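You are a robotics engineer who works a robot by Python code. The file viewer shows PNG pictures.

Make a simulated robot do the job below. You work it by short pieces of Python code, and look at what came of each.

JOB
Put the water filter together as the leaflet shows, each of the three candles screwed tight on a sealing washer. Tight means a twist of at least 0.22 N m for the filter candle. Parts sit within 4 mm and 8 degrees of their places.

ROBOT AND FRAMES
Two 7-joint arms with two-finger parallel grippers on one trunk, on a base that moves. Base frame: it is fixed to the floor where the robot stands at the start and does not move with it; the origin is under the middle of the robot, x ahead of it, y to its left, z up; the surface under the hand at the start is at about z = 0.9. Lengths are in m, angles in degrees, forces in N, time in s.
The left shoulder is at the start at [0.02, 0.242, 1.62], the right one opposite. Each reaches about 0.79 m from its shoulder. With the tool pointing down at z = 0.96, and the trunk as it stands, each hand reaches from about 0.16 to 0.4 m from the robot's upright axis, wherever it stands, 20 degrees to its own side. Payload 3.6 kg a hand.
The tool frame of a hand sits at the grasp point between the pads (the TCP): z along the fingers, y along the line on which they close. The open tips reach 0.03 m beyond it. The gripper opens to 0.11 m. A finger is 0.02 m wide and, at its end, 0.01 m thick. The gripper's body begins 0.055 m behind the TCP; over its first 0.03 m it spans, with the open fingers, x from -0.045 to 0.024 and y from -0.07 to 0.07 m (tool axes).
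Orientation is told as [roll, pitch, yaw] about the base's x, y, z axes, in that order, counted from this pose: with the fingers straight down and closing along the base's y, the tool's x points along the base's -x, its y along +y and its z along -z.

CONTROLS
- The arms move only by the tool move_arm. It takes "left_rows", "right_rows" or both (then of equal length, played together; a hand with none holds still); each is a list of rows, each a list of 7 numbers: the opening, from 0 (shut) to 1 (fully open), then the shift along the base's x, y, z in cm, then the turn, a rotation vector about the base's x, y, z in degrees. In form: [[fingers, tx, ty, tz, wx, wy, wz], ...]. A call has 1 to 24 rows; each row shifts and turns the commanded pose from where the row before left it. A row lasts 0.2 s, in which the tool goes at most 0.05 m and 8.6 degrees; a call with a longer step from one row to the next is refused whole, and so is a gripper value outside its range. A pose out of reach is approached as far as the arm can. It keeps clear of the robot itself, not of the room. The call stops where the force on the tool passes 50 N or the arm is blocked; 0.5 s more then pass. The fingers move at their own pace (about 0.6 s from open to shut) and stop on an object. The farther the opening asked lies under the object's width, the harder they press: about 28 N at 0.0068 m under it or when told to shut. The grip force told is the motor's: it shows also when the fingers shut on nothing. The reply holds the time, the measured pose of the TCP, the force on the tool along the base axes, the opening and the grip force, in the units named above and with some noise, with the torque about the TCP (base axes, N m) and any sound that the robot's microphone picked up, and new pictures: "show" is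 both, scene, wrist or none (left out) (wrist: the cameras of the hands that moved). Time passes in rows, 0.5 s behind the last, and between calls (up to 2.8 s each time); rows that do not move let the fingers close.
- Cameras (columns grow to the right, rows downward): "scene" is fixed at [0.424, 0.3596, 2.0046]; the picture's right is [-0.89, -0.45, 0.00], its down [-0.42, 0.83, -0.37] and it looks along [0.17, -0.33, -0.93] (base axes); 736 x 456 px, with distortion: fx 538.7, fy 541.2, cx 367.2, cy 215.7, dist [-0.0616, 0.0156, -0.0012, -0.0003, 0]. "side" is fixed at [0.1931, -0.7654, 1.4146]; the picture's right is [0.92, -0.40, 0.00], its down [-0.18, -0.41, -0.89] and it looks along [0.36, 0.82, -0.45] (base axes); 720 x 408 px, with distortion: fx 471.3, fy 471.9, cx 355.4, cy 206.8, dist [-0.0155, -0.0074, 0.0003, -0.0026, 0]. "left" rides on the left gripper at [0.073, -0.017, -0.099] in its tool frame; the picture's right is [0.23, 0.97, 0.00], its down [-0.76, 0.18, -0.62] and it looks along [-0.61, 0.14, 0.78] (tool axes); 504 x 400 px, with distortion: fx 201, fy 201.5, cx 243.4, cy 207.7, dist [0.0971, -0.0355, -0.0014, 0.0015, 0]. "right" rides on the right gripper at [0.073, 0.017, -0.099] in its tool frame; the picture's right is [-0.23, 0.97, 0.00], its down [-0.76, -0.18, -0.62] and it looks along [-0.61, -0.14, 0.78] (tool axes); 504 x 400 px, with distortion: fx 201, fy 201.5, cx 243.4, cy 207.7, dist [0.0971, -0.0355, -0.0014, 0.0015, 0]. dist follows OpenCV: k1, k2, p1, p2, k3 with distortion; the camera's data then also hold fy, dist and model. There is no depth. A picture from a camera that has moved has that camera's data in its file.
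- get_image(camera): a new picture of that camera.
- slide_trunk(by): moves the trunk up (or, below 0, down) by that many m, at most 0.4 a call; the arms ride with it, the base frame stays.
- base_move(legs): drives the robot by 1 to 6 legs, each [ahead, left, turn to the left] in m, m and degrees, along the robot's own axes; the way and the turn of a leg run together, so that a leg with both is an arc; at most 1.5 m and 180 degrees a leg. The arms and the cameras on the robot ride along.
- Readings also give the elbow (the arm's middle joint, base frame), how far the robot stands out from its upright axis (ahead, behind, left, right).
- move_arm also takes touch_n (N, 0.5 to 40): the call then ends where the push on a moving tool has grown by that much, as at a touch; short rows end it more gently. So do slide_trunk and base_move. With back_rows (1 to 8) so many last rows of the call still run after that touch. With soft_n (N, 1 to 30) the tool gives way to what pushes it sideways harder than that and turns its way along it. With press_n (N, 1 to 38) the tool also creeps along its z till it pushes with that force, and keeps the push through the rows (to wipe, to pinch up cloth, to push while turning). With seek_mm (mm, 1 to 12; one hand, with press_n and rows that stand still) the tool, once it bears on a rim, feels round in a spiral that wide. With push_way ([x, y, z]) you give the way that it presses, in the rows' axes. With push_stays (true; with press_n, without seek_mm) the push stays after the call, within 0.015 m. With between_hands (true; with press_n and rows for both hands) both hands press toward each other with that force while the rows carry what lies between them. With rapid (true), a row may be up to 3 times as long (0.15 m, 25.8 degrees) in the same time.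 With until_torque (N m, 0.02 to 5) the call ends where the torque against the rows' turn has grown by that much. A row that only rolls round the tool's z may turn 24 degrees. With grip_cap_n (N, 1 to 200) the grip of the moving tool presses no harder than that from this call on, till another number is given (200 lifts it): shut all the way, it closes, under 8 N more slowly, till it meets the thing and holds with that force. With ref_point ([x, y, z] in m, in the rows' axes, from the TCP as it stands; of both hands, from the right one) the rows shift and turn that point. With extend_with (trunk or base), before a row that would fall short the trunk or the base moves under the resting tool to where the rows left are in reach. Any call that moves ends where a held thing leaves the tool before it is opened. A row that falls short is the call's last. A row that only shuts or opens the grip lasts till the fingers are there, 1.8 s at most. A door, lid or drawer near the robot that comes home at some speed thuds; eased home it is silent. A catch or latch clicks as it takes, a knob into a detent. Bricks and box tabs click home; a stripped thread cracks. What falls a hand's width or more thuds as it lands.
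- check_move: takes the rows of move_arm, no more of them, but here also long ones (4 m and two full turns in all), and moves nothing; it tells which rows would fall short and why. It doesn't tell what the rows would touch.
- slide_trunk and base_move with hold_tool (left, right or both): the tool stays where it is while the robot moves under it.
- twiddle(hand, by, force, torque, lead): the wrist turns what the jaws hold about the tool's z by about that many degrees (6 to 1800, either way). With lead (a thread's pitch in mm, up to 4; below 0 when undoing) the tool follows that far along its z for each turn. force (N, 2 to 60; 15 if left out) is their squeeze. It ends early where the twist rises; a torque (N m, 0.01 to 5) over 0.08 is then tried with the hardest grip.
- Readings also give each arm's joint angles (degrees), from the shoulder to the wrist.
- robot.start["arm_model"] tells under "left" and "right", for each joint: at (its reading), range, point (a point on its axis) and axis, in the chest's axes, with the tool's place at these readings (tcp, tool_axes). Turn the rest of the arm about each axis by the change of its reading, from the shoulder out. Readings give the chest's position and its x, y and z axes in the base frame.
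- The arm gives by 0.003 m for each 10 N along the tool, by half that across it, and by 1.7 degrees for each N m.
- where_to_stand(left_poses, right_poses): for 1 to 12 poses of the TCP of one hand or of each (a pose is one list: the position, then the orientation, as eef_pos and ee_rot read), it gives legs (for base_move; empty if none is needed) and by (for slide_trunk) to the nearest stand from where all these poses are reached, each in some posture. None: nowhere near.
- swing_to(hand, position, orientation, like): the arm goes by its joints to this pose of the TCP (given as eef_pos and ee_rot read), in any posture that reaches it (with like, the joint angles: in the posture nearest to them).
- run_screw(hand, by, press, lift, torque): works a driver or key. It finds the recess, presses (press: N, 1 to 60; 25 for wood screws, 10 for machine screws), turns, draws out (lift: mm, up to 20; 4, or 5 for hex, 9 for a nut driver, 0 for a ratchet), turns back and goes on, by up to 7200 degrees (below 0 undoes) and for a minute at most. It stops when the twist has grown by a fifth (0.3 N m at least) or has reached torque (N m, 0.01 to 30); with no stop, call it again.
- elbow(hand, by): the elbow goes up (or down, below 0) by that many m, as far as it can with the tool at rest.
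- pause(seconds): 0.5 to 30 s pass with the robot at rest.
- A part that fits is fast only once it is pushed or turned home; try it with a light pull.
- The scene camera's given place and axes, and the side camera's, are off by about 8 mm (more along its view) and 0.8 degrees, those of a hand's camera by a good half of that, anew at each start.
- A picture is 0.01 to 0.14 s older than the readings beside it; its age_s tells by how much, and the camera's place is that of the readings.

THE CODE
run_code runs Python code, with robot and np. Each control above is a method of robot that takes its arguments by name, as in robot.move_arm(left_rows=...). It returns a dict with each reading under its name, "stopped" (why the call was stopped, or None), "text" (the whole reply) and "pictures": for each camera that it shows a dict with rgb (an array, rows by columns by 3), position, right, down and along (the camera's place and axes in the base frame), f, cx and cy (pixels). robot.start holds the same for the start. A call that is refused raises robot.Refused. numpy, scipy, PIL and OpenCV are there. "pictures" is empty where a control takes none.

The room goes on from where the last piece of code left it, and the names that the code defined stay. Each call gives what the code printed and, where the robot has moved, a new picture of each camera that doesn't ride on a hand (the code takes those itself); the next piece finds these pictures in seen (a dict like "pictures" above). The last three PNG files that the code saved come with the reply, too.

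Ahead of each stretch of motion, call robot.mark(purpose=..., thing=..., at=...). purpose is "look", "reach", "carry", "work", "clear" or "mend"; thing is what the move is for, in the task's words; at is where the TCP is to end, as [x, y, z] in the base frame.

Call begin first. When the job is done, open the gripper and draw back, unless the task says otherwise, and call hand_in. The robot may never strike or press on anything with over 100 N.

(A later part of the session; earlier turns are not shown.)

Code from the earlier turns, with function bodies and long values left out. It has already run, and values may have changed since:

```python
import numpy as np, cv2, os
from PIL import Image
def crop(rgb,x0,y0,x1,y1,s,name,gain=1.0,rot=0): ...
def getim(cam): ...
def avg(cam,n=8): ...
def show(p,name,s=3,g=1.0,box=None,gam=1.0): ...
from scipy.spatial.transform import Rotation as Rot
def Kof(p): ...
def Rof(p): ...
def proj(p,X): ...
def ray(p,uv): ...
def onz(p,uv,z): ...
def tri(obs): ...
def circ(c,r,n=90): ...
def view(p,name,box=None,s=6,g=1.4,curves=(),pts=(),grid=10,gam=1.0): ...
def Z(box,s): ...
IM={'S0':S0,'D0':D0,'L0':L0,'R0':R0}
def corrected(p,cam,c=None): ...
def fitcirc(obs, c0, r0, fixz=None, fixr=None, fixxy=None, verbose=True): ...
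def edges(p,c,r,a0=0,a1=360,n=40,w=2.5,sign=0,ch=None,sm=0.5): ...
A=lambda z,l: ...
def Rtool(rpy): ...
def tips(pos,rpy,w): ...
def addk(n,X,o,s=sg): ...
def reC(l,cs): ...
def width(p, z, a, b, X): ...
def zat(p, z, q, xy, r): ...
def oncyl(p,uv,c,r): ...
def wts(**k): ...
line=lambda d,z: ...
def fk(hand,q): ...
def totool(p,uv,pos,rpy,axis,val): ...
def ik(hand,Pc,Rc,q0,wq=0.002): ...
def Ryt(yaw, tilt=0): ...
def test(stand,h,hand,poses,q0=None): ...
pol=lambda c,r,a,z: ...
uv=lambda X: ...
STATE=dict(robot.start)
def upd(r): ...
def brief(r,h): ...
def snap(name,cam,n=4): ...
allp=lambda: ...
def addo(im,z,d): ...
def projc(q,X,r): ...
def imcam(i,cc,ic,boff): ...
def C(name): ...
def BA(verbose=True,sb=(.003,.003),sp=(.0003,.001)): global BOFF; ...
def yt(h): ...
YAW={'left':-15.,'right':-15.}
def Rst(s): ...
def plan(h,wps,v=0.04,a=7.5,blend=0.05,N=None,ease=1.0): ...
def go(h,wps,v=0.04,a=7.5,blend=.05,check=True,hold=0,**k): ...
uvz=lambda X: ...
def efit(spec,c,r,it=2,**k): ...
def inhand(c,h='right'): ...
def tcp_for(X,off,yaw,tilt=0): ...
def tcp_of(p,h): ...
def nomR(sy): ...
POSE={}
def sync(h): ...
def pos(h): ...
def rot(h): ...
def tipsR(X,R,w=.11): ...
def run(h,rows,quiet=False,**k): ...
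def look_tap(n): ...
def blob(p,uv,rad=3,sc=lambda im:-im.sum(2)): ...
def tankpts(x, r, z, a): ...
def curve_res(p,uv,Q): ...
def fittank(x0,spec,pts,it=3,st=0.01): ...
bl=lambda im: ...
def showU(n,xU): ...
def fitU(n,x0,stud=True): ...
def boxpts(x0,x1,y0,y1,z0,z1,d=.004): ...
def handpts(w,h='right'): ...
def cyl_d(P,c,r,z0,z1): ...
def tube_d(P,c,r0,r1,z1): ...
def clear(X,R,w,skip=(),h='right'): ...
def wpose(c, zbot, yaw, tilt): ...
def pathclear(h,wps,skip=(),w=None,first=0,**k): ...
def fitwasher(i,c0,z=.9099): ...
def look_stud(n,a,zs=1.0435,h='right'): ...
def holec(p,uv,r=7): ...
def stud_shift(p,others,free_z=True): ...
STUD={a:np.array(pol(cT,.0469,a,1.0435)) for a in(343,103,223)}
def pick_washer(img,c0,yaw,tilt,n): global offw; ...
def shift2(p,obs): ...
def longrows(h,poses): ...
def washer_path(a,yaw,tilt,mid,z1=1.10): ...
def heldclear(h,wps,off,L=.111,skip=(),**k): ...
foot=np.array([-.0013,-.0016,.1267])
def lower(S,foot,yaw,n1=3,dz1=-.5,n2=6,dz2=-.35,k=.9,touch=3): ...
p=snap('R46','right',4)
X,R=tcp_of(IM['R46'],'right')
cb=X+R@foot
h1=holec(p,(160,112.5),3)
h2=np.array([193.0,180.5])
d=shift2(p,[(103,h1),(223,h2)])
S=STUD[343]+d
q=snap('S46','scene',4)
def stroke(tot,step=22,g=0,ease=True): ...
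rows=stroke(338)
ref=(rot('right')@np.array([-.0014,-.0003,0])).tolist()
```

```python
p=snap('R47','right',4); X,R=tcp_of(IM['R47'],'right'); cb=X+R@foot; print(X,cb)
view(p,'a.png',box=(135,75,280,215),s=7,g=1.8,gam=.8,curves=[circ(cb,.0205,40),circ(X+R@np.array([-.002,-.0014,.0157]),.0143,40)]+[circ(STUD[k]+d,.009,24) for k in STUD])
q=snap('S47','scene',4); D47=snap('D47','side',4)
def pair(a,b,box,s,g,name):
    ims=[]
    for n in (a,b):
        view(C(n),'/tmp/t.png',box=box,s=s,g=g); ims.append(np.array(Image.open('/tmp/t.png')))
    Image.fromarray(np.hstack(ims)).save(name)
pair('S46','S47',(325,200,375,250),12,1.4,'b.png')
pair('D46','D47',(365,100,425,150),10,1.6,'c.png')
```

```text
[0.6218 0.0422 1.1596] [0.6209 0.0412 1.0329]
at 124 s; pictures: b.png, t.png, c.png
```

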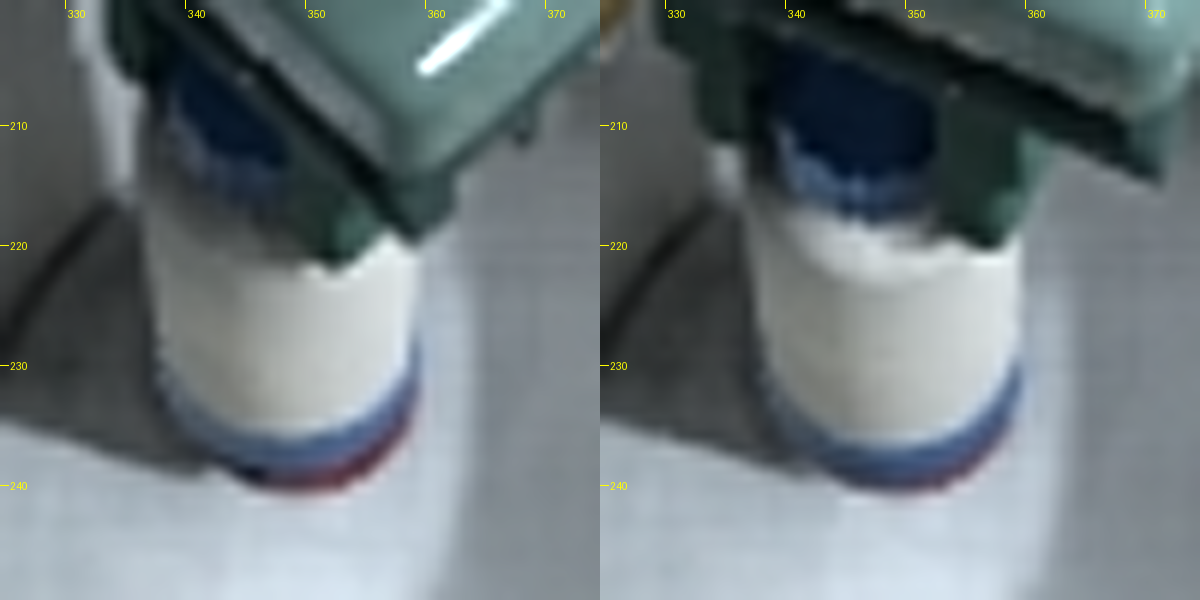

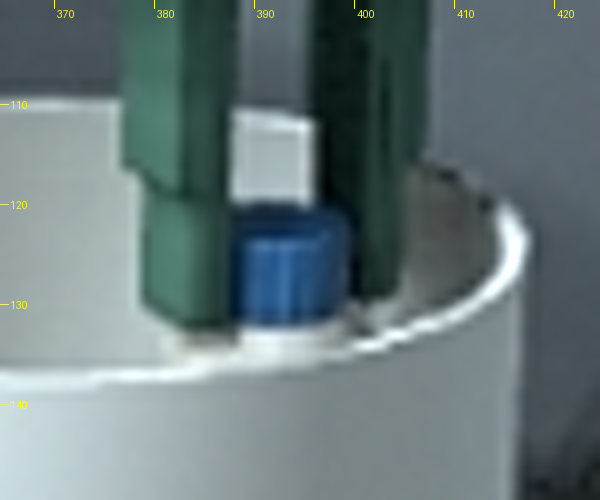

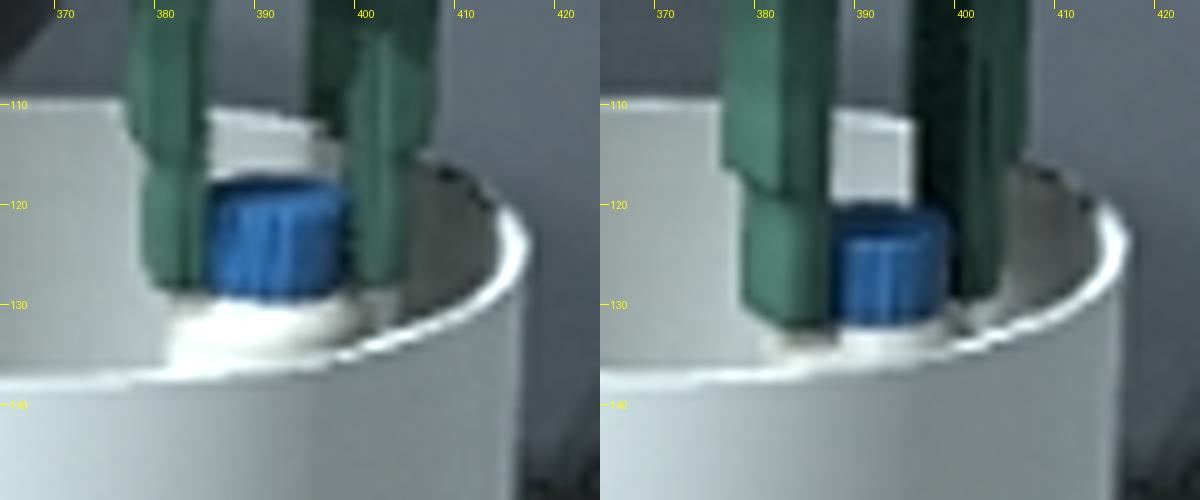

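```python
def rewind(tot,g=.37,step=23,d=(0,0,0)):
    a=[step*.35,step*.8]; rest=tot-2*sum(a); n=int(np.ceil(rest/step)); a=a+[rest/n]*n+a[::-1]
    return [[g,*d,0,0,0]]+[[g,0,0,0,0,0,x] for x in a]
rows=rewind(200,d=(0.01,-.15,.08)); print(len(rows), robot.check_move(right_rows=rows)['text'])
r=run('right',rows)
p=snap('R48','right',3); X,R=tcp_of(IM['R48'],'right')
view(p,'a.png',box=(180,95,300,220),s=8,g=1.8,gam=.8,curves=[circ(X+R@np.array([0,-.0011,.0157]),.0143,40),circ(X+R@np.array([0,-.0011,.1267]),.0205,40)])
D48=snap('D48','side',3); view(D48,'b.png',box=(365,100,425,150),s=10,g=1.6)
```

```text
12 every row is in reach
t 126.9 stop: None | pos [0.6237, 0.0422, 1.1596] rot [0.5, 0.0, 114.2] F [-0.7, -0.3, 0.9] T [0.02, 0.02, -0.01] w 0.0405 gf 0.1 q [92.3, 1.1, -80.0, 70.2, 128.6, -123.5, -17.8] elb [0.4295, -0.1697, 1.305]
    ["right joints allow a turn about the tool's z of: [220.0, -180.0]"]
   tcp [0.6234 0.0416 1.1606] [114.28   0.04   0.6 ]
at 127 s; pictures: scene, side, a.png, b.png
```

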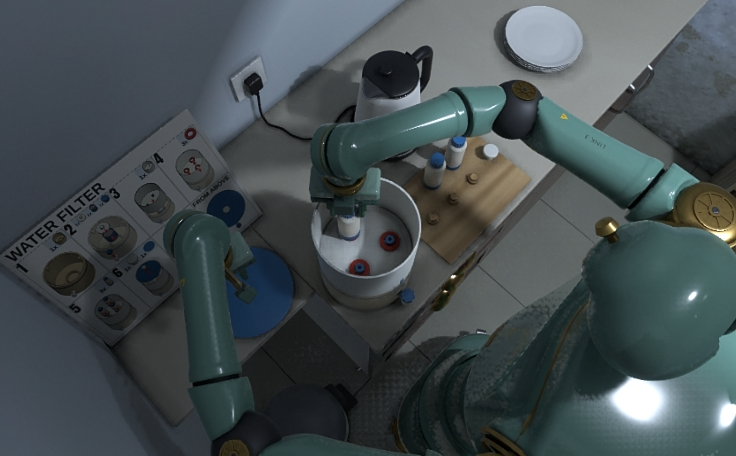

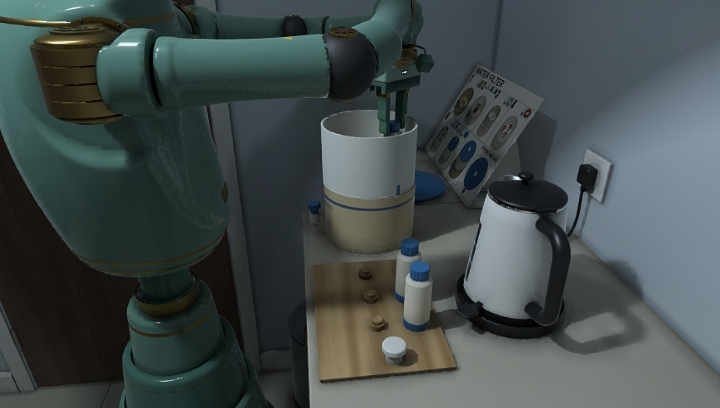

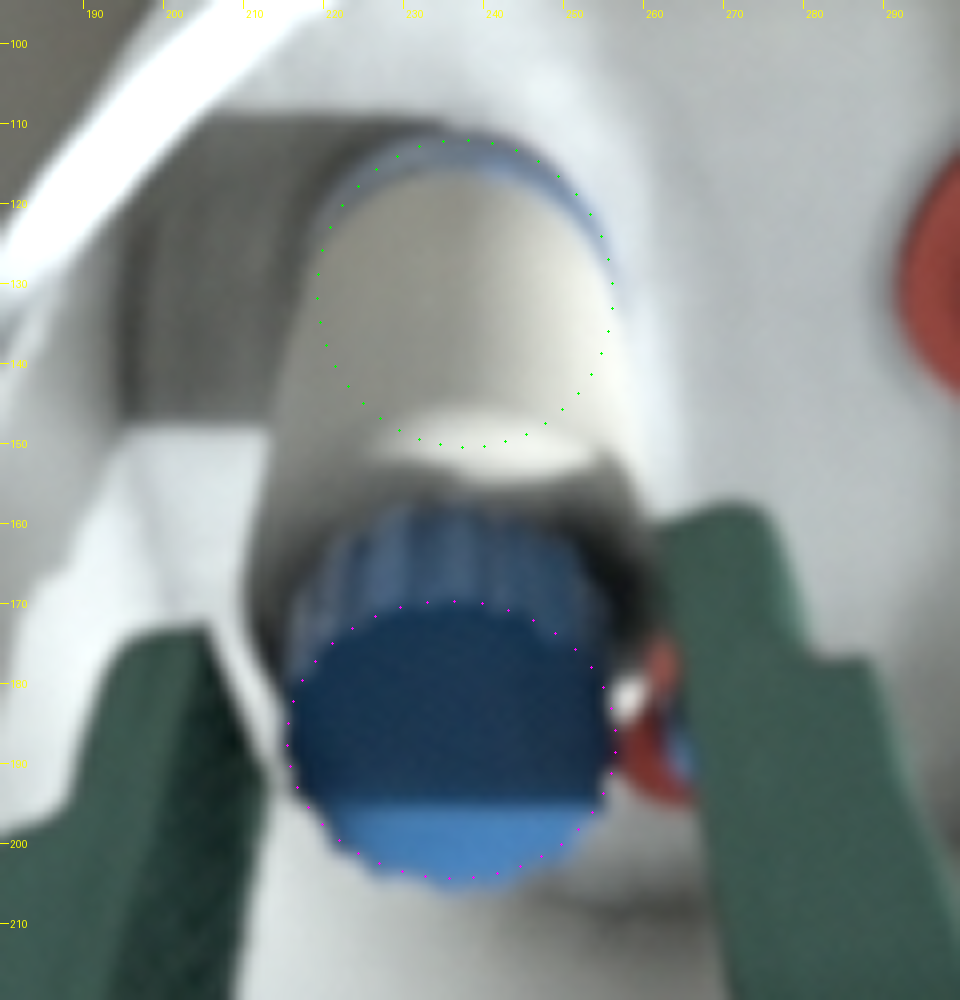

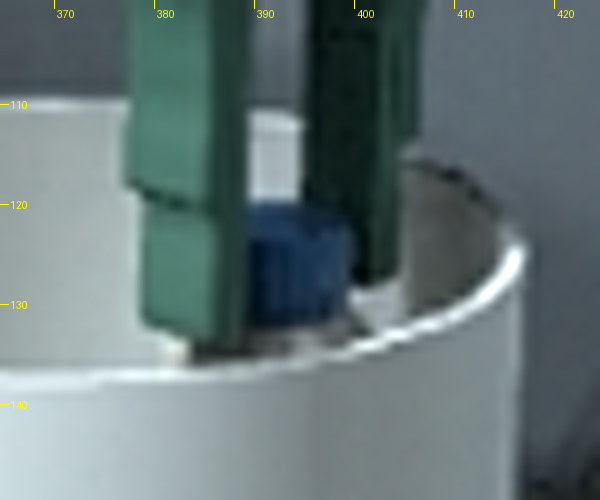

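```python
y0=YAW['right']; print(y0)
rows=[[0,0,0,0,0,0,0]]+[[0,0,0,-.004,0,0,-4]]+[[0,0,0,-.008,0,0,-8]]*22
r=run('right',rows,until_torque=0.15,grip_cap_n=20)
print('turned',yt('right')[0]-y0)
```

```text
114.27733179873151
t 132.5 stop: None | pos [0.6233, 0.0418, 1.1587] rot [0.0, -0.1, -66.1] F [1.2, 0.1, 5.1] T [-0.08, -0.02, 0.04] w 0.0293 gf 16.8 q [116.1, -1.9, -117.0, 71.2, 147.1, -87.2, 139.2] elb [0.4123, -0.1495, 1.4148]
    ["right joints allow a turn about the tool's z of: [40.0, -350.0]"]
   tcp [0.6239 0.041  1.1588] [-65.97  -0.14   0.12]
turned -180.2463287916907
at 132 s; pictures: scene, side
```

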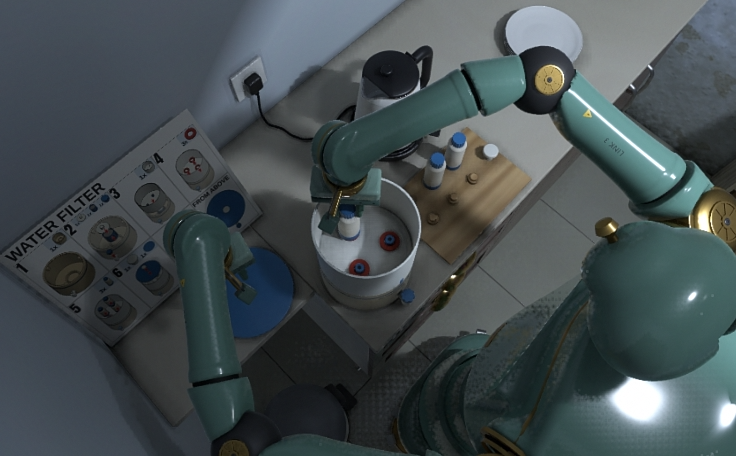

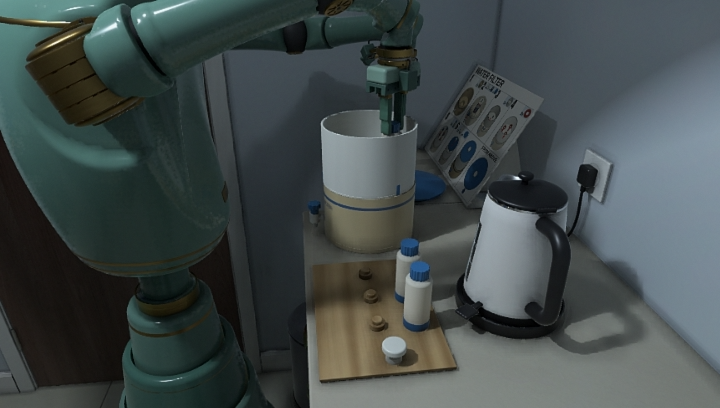

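```python
p=snap('R49','right',4); X,R=tcp_of(IM['R49'],'right'); print(X)
view(p,'a.png',box=(135,75,300,220),s=6,g=1.8,gam=.8,curves=[circ(X+R@np.array([0,-.0011,.0157]),.0143,40),circ(X+R@np.array([0,-.0011,.1267]),.0205,40)]+[circ(STUD[k]+d,.009,24) for k in STUD])
q=snap('S49','scene',6); D49=snap('D49','side',6)
def pair(ns,box,s,g,name,**k):
    ims=[]
    import io
    for n in ns:
        b=io.BytesIO(); b.name='x.png'; view(C(n),b,box=box,s=s,g=g,**k); b.seek(0); ims.append(np.array(Image.open(b)))
    Image.fromarray(np.hstack(ims)).save(name)
pair(('S46','S47','S49'),(330,205,368,245),13,1.4,'b.png')
pair(('D46','D47','D48','D49'),(375,108,410,142),11,1.6,'c.png')
```

```text
[0.6239 0.041  1.1588]
at 132 s; pictures: a.png, b.png, c.png
```

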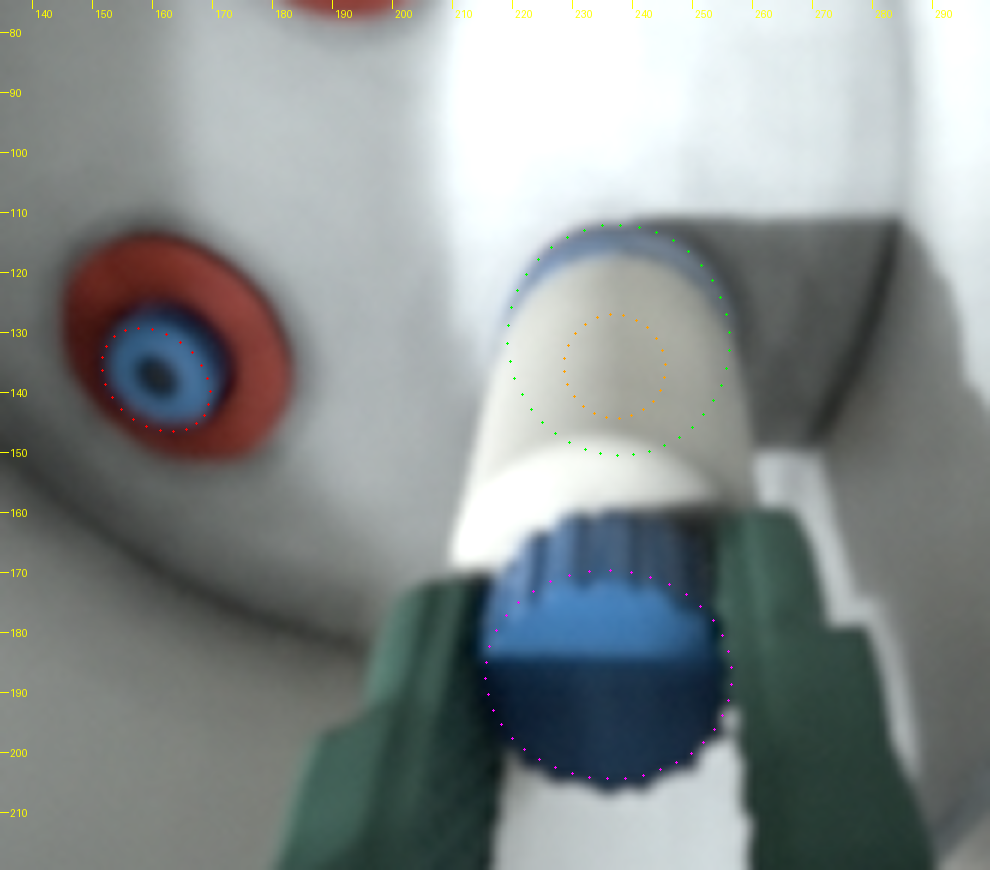

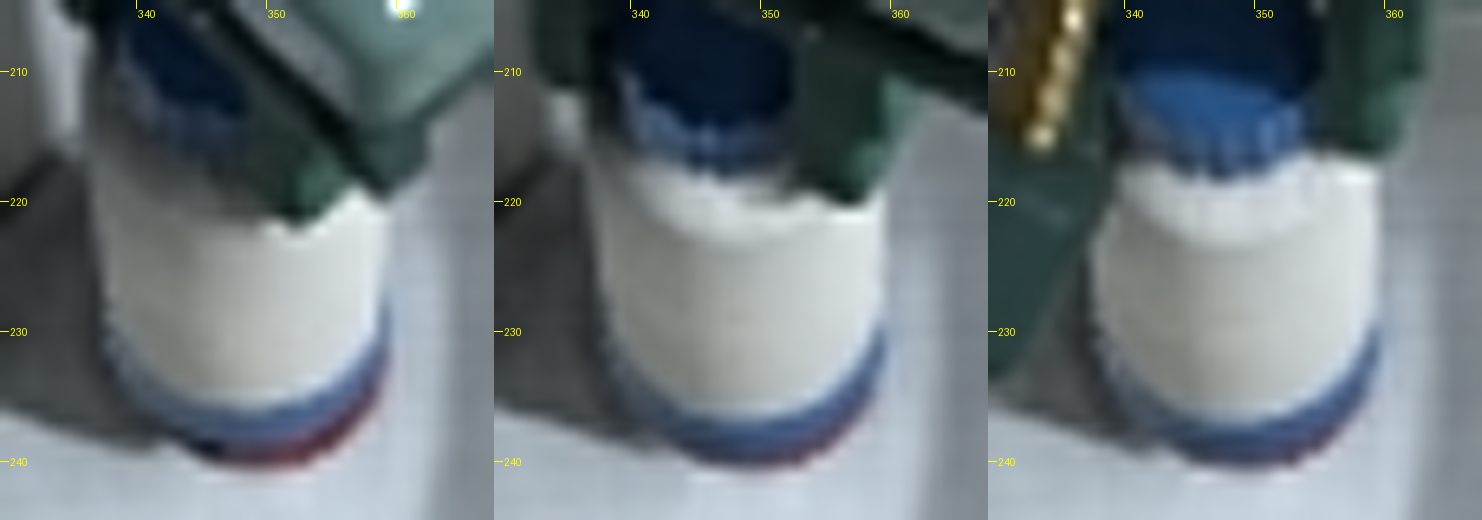

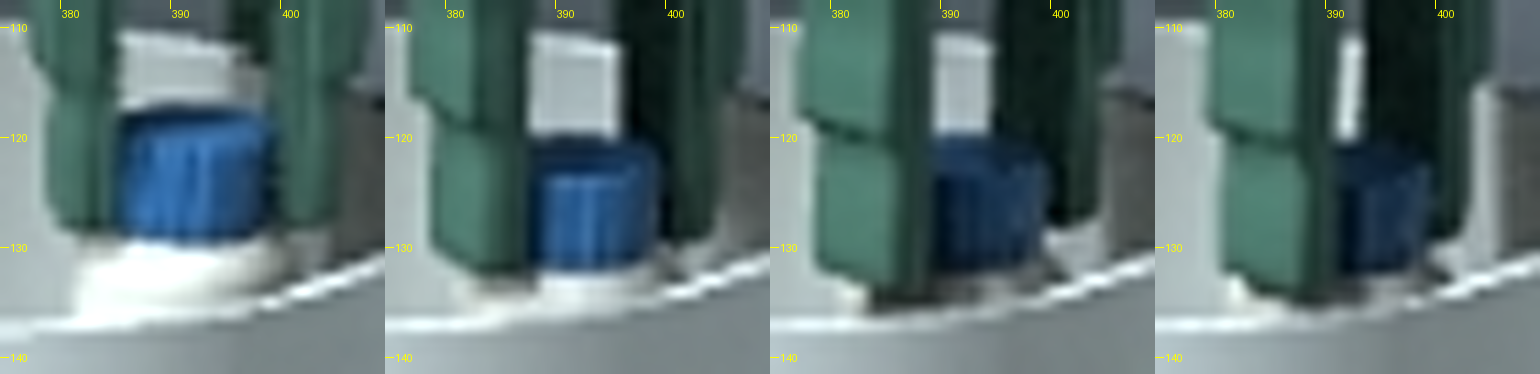

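```python
y0=yt('right')[0]
rows=[[0,0,0,0,0,0,-5]]*6
r=run('right',rows,until_torque=0.2)
print('turned',yt('right')[0]-y0)
```

```text
t 134.0 stop: None | pos [0.6235, 0.0419, 1.1585] rot [0.0, 0.0, -95.9] F [-0.6, -1.1, 3.4] T [-0.02, 0.04, 0.05] w 0.0293 gf 16.5 q [119.6, -4.3, -123.2, 70.9, 152.3, -82.6, 164.4] elb [0.408, -0.1395, 1.4317]
    ["right joints allow a turn about the tool's z of: [10.0, -360.0]"]
   tcp [0.6237 0.0412 1.1579] [-95.88  -0.03   0.14]
turned -29.9137922032199
at 134 s; pictures: scene, side
```

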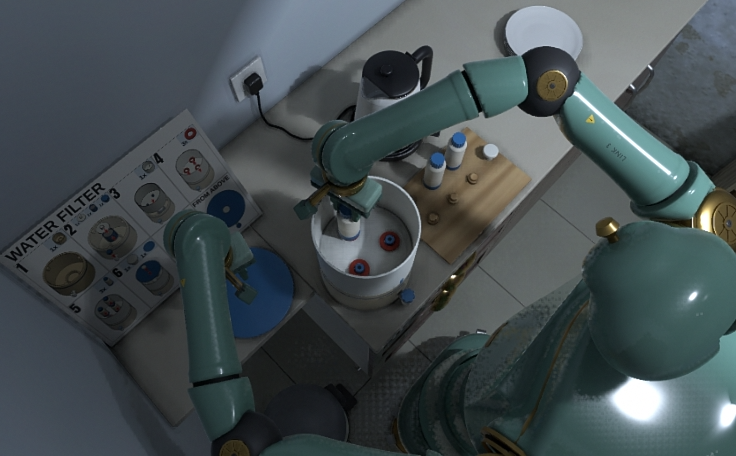

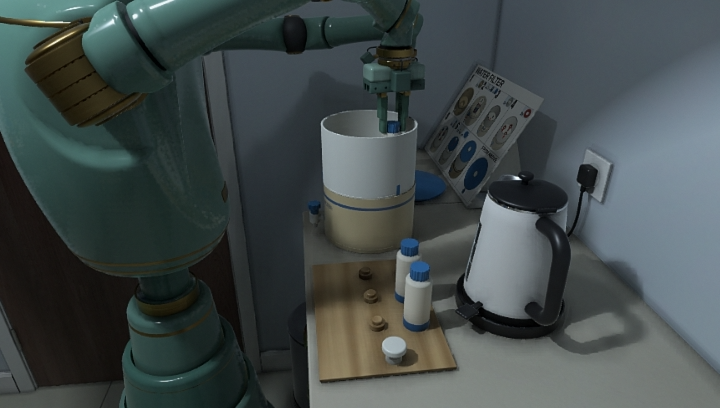

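```python
D50=snap('D50','side',8); S50=snap('S50','scene',8)
def prof(n,u0,u1,v0,v1,ch=0):
    return IM[n]['rgbf'][v0:v1,u0:u1,ch].mean(1)
def cross(y,v0):
    lo,hi=y.min(),y.max(); m=(lo+hi)/2; i=np.where((y[:-1]-m)*(y[1:]-m)<=0)[0][0]; return v0+i+(m-y[i])/(y[i+1]-y[i])
for n in ('D46','D47','D48','D49','D50'):
    print(n, 'top',round(cross(prof(n,391,394,114,122),114),2),'bottom',round(cross(prof(n,391,395,127,135),127),2),'rim',round(cross(prof(n,360,366,106,113),106),2))
pair(('D46','D47','D50'),(375,108,410,142),14,1.6,'c.png')
pair(('S46','S47','S50'),(330,205,368,245),13,1.4,'b.png')
```

```text
D46 top 116.95 bottom 130.05 rim 110.01
D47 top 119.62 bottom 132.41 rim 109.35
D48 top 119.63 bottom 132.4 rim 109.37
D49 top 120.15 bottom 132.58 rim 109.36
D50 top 120.2 bottom 132.78 rim 109.35
at 134 s; pictures: c.png, b.png
```

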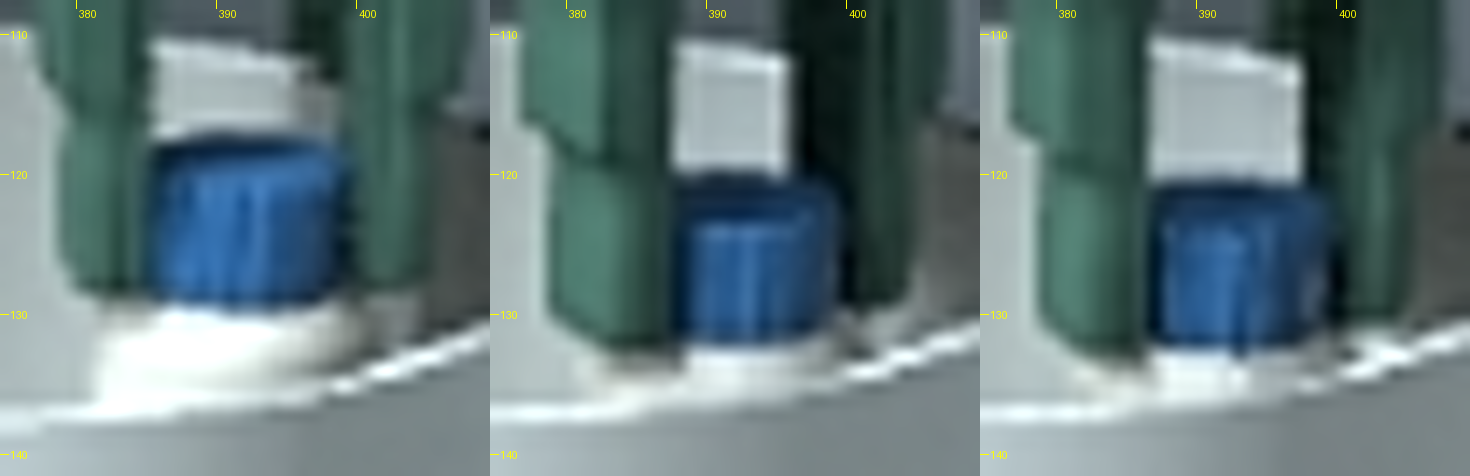

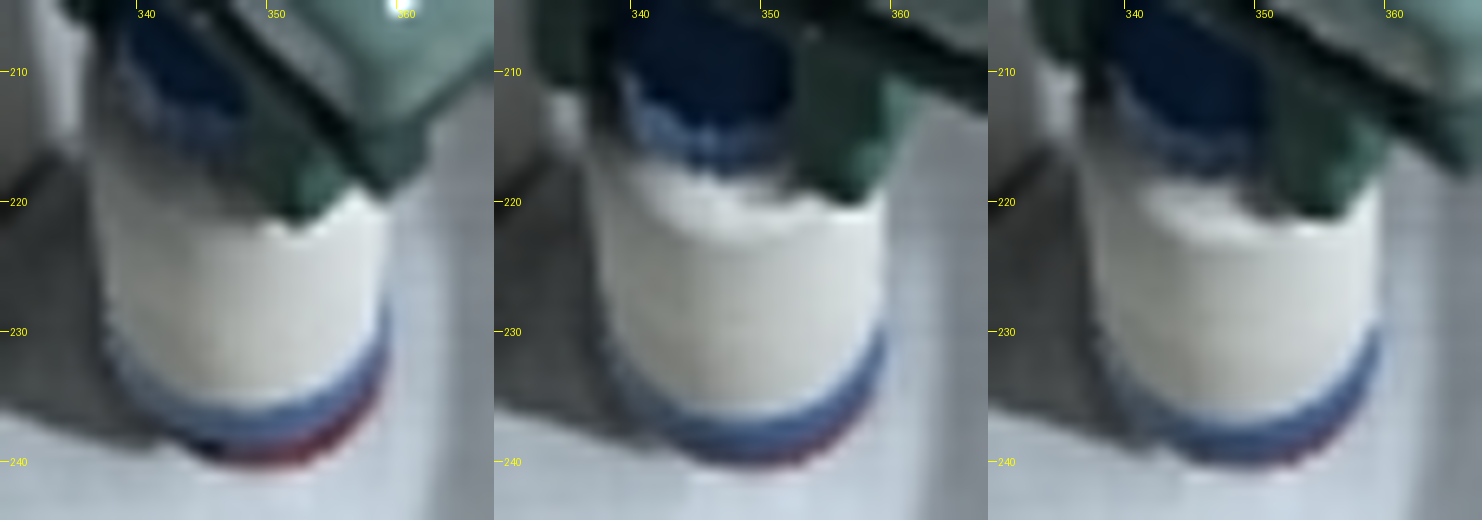

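```python
r=run('right',rewind(230,d=(0,0,.07)))
y0=YAW['right']; print(y0)
rows=[[0,0,0,0,0,0,0]]+[[0,0,0,-.003,0,0,-5]]+[[0,0,0,-.0055,0,0,-10]]*22
r=run('right',rows,until_torque=0.16)
y1=yt('right')[0]; print('turned',(y1-y0-1)%360-359)
```

```text
t 137.9 stop: None | pos [0.623, 0.0398, 1.1578] rot [0.2, 0.0, 134.3] F [1.0, -0.7, -0.2] T [0.01, -0.01, -0.02] w 0.0402 gf 0.0 q [89.6, 0.9, -76.1, 70.8, 127.0, -127.3, -35.5] elb [0.431, -0.1665, 1.2935]
    ["right joints allow a turn about the tool's z of: [240.0, -150.0]"]
   tcp [0.6237 0.0408 1.1576] [134.28  -0.05   0.08]
134.27826630580606
t 143.7 stop: None | pos [0.6229, 0.0404, 1.1572] rot [0.1, 0.2, -91.0] F [-1.3, -1.1, 3.8] T [0.01, 0.08, 0.03] w 0.0292 gf 18.0 q [118.6, -3.4, -121.3, 71.1, 150.5, -83.8, 161.1] elb [0.4124, -0.1415, 1.4254]
    ["right joints allow a turn about the tool's z of: [20.0, -360.0]"]
   tcp [0.623  0.0405 1.157 ] [-91.07  -0.09   0.15]
turned -225.34504097475292
at 144 s; pictures: scene, side
```

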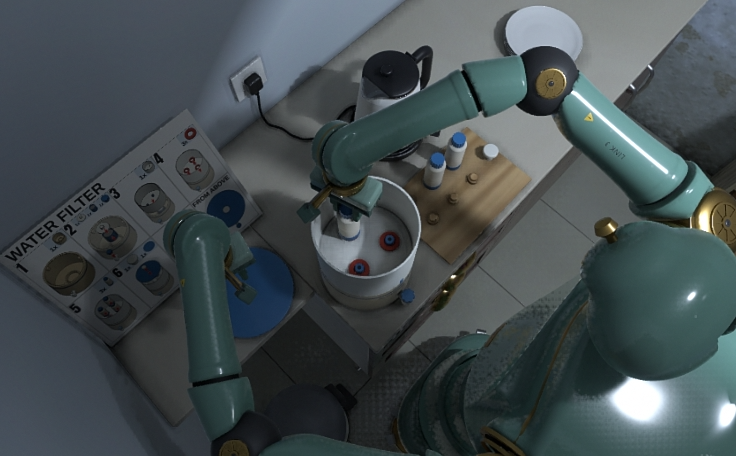

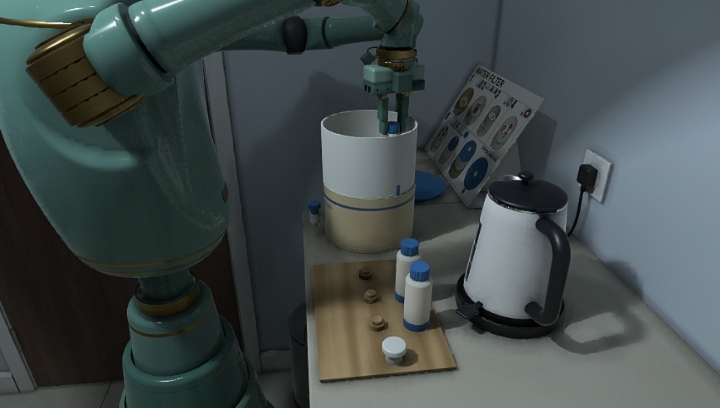

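```python
D51=snap('D51','side',8); S51=snap('S51','scene',8); R51=snap('R51','right',4)
for n in ('D46','D47','D48','D49','D50','D51'):
    print(n, 'top',round(cross(prof(n,391,394,114,123),114),2),'bottom',round(cross(prof(n,391,395,127,135),127),2),'rim',round(cross(prof(n,360,366,106,113),106),2))
pair(('D47','D50','D51'),(375,108,410,142),14,1.6,'c.png')
pair(('S47','S50','S51'),(330,205,368,245),13,1.4,'b.png')
X,R=tcp_of(IM['R51'],'right')
view(R51,'a.png',box=(135,75,300,220),s=6,g=1.8,gam=.8,curves=[circ(X+R@np.array([0,-.0011,.0157]),.0143,40),circ(X+R@np.array([0,-.0011,.1267]),.0205,40)]+[circ(STUD[k]+d,.009,24) for k in STUD])
```

```text
D46 top 116.95 bottom 130.05 rim 110.01
D47 top 119.62 bottom 132.41 rim 109.35
D48 top 119.63 bottom 132.4 rim 109.37
D49 top 120.15 bottom 132.58 rim 109.36
D50 top 120.2 bottom 132.78 rim 109.35
D51 top 120.77 bottom 133.48 rim 109.35
at 144 s; pictures: c.png, b.png, a.png
```

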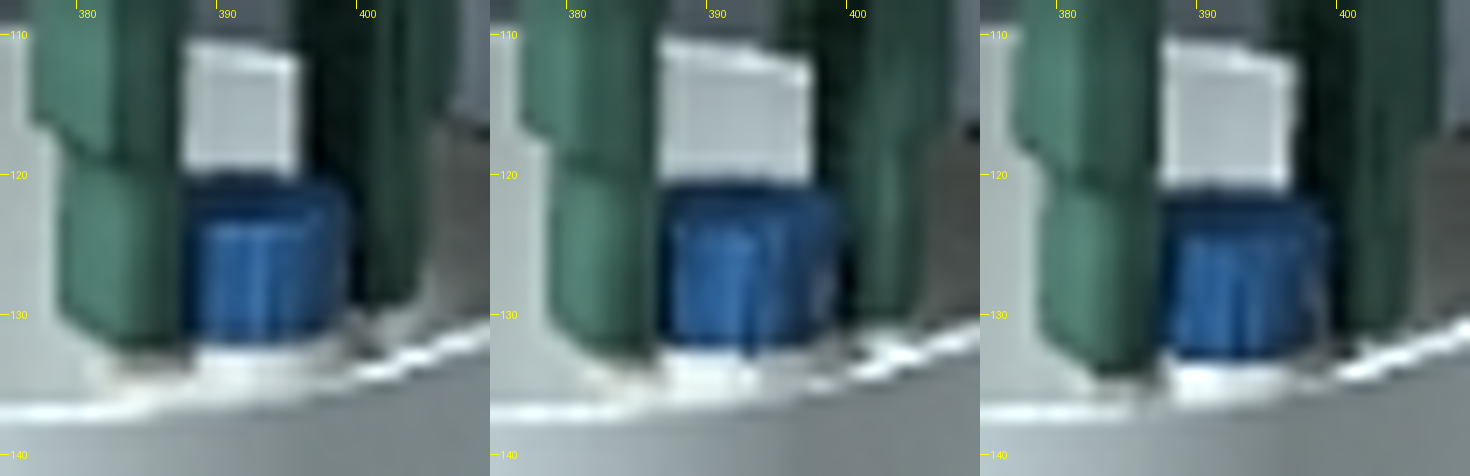

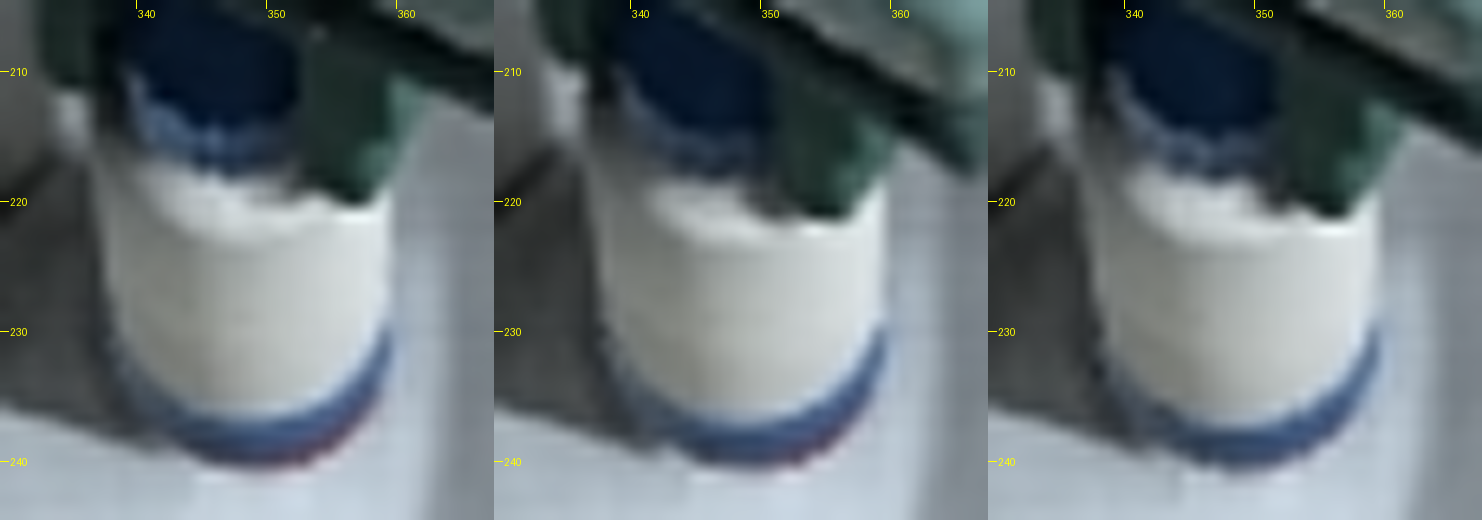

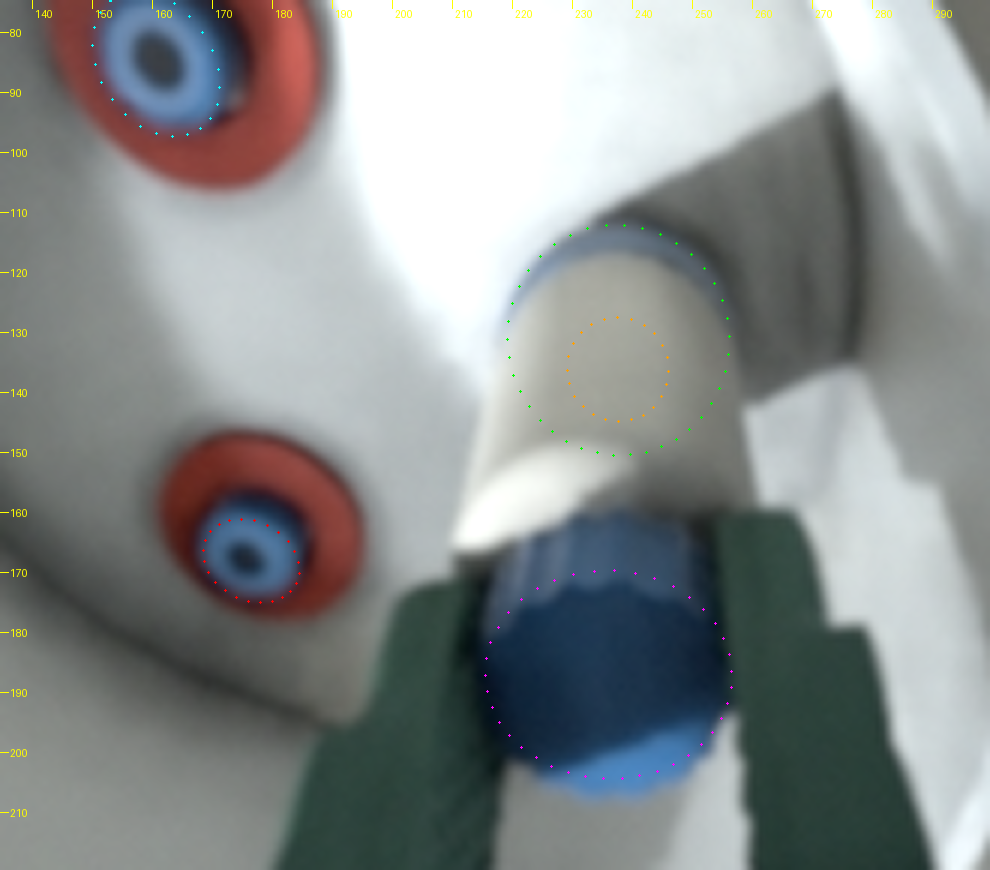

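```python
r=run('right',rewind(225,d=(0,0,.07)))
y0=YAW['right']; print(y0)
rows=[[0,0,0,0,0,0,0]]+[[0,0,0,-.003,0,0,-5]]+[[0,0,0,-.0055,0,0,-10]]*22
r=run('right',rows,until_torque=0.16)
y1=yt('right')[0]; print('turned',(y1-y0-1)%360-359)
```

```text
t 147.4 stop: None | pos [0.623, 0.0409, 1.156] rot [0.3, 0.0, 134.2] F [0.2, 0.2, 0.0] T [-0.01, 0.02, -0.01] w 0.0403 gf 0.1 q [88.6, 0.7, -74.8, 70.8, 126.6, -128.9, -34.7] elb [0.4303, -0.1684, 1.2866]
    ["right joints allow a turn about the tool's z of: [240.0, -150.0]"]
   tcp [0.6237 0.0409 1.1561] [134.21  -0.07   0.24]
134.2069763038401
t 153.1 stop: None | pos [0.6231, 0.0412, 1.1556] rot [0.1, 0.2, -91.2] F [0.9, 1.4, 3.9] T [0.0, 0.01, 0.02] w 0.029 gf 18.8 q [117.6, -2.9, -120.1, 71.2, 149.3, -84.6, 162.3] elb [0.414, -0.1422, 1.4225]
    ["right joints allow a turn about the tool's z of: [20.0, -360.0]"]
   tcp [0.6221 0.0413 1.1557] [-91.36  -0.16   0.08]
turned -225.570613137483
at 153 s; pictures: scene, side
```

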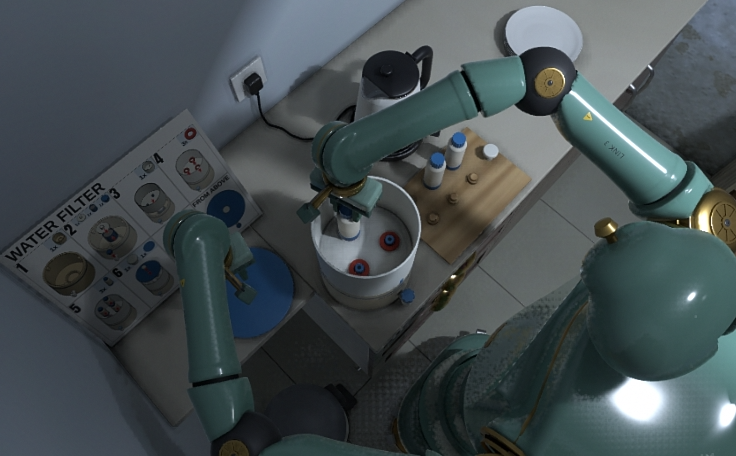

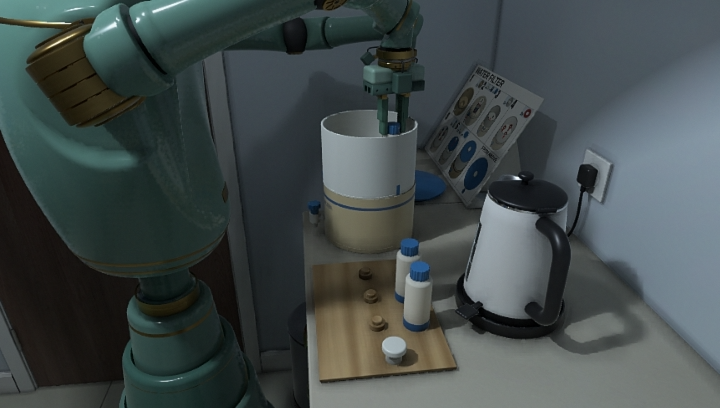

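```python
D52=snap('D52','side',8); S52=snap('S52','scene',8); R52=snap('R52','right',4)
for n in ('D47','D50','D51','D52'):
    print(n, 'top',round(cross(prof(n,391,394,114,124),114),2),'bottom',round(cross(prof(n,391,395,127,136),127),2),'rim',round(cross(prof(n,360,366,106,113),106),2))
pair(('D50','D51','D52'),(375,108,410,142),14,1.6,'c.png')
pair(('S50','S51','S52'),(330,205,368,245),13,1.4,'b.png')
X,R=tcp_of(IM['R52'],'right')
view(R52,'a.png',box=(135,65,300,220),s=6,g=1.8,gam=.8,curves=[circ(X+R@np.array([0,-.0011,.0157]),.0143,40),circ(X+R@np.array([0,-.0011,.1267]),.0205,40)]+[circ(STUD[k]+d,.009,24) for k in STUD])
```

```text
D47 top 119.64 bottom 132.41 rim 109.35
D50 top 120.2 bottom 132.8 rim 109.35
D51 top 120.77 bottom 133.56 rim 109.35
D52 top 121.32 bottom 134.38 rim 109.34
at 153 s; pictures: c.png, b.png, a.png
```

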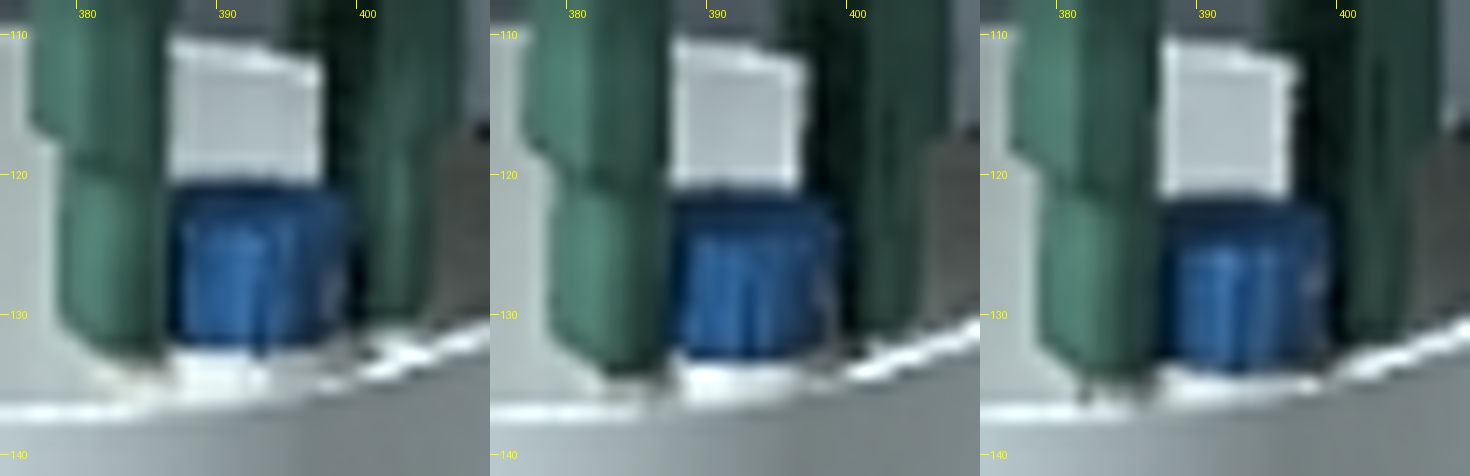

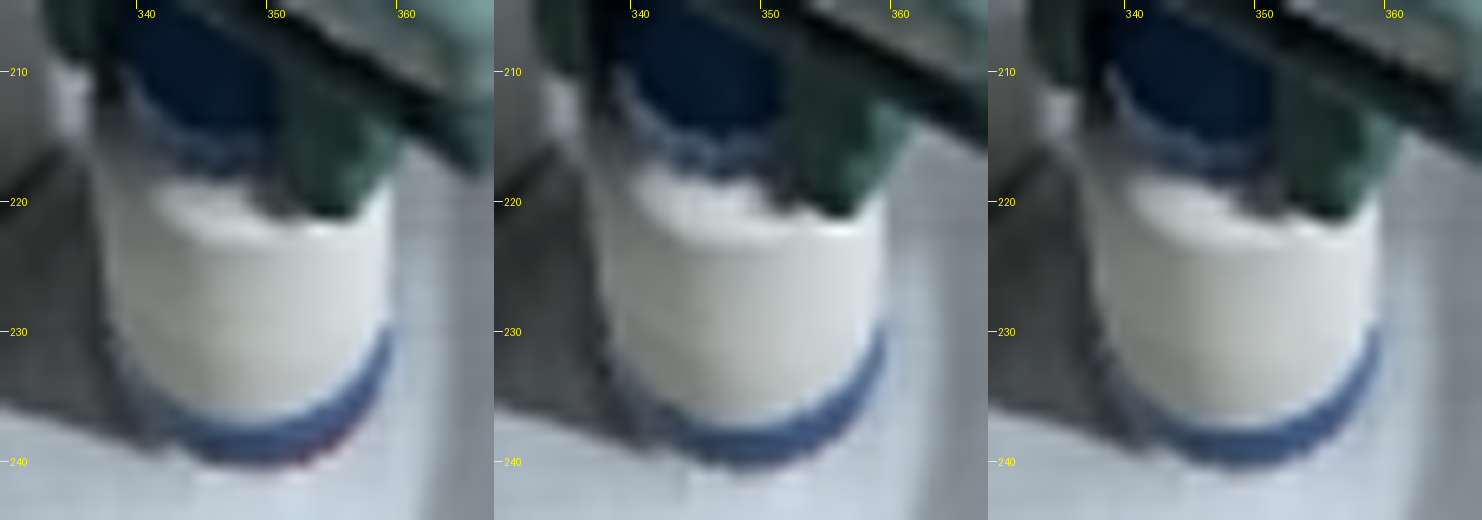

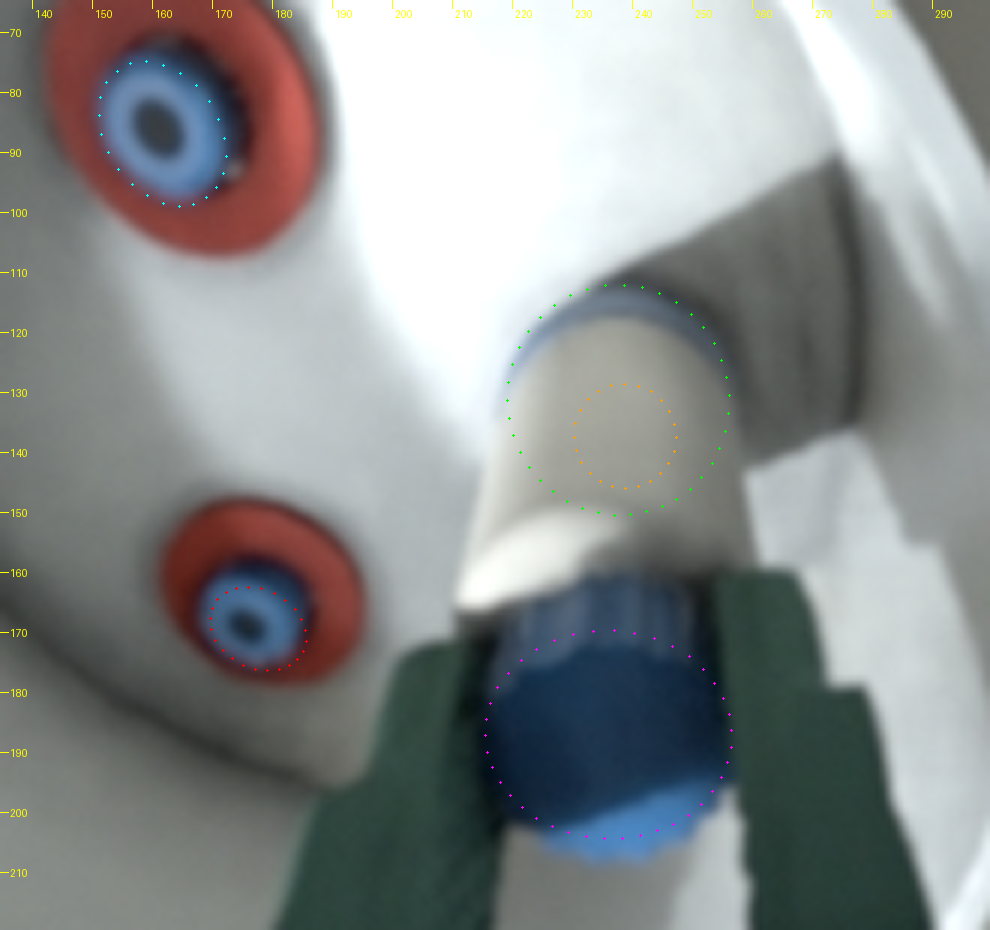

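```python
r=run('right',rewind(250,d=(0,0,.10)))
y0=YAW['right']; print(y0)
rows=[[0,0,0,0,0,0,0]]+[[0,0,0,-.003,0,0,-6]]+[[0,0,0,-.006,0,0,-11]]*22
r=run('right',rows,until_torque=0.16)
y1=yt('right')[0]; print('turned',(y1-y0-1)%360-359)
```

```text
t 157.3 stop: None | pos [0.6249, 0.0395, 1.1549] rot [0.4, -0.1, 159.5] F [0.4, -0.5, -0.3] T [0.0, 0.0, -0.01] w 0.0401 gf 0.0 q [85.3, -0.5, -69.7, 70.4, 125.4, -135.1, -56.8] elb [0.4278, -0.1633, 1.272]
    ["right joints allow a turn about the tool's z of: [270.0, -130.0]"]
   tcp [0.624  0.0407 1.1544] [159.5    0.12   0.35]
159.50422016993497
t 160.5 stop: stopped in row 10 (right hand): the torque grew by the amount asked; the commanded pose is now the measured one | pos [0.6247, 0.0395, 1.1547] rot [0.2, 0.0, 72.2] F [-0.7, 0.4, 1.3] T [-0.01, -0.02, -0.12] w 0.0294 gf 16.9 q [96.0, 2.0, -86.4, 70.6, 129.8, -115.8, 20.0] elb [0.428, -0.1741, 1.3223]
    ["right joints allow a turn about the tool's z of: [180.0, -220.0]", 'stopped in row 10 (right hand): the torque grew by the amount asked; the commanded pose is now the measured one']
   tcp [0.6238 0.0408 1.1557] [72.19 -0.01  0.11]
turned -87.31122270430598
at 160 s; pictures: scene, side
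```

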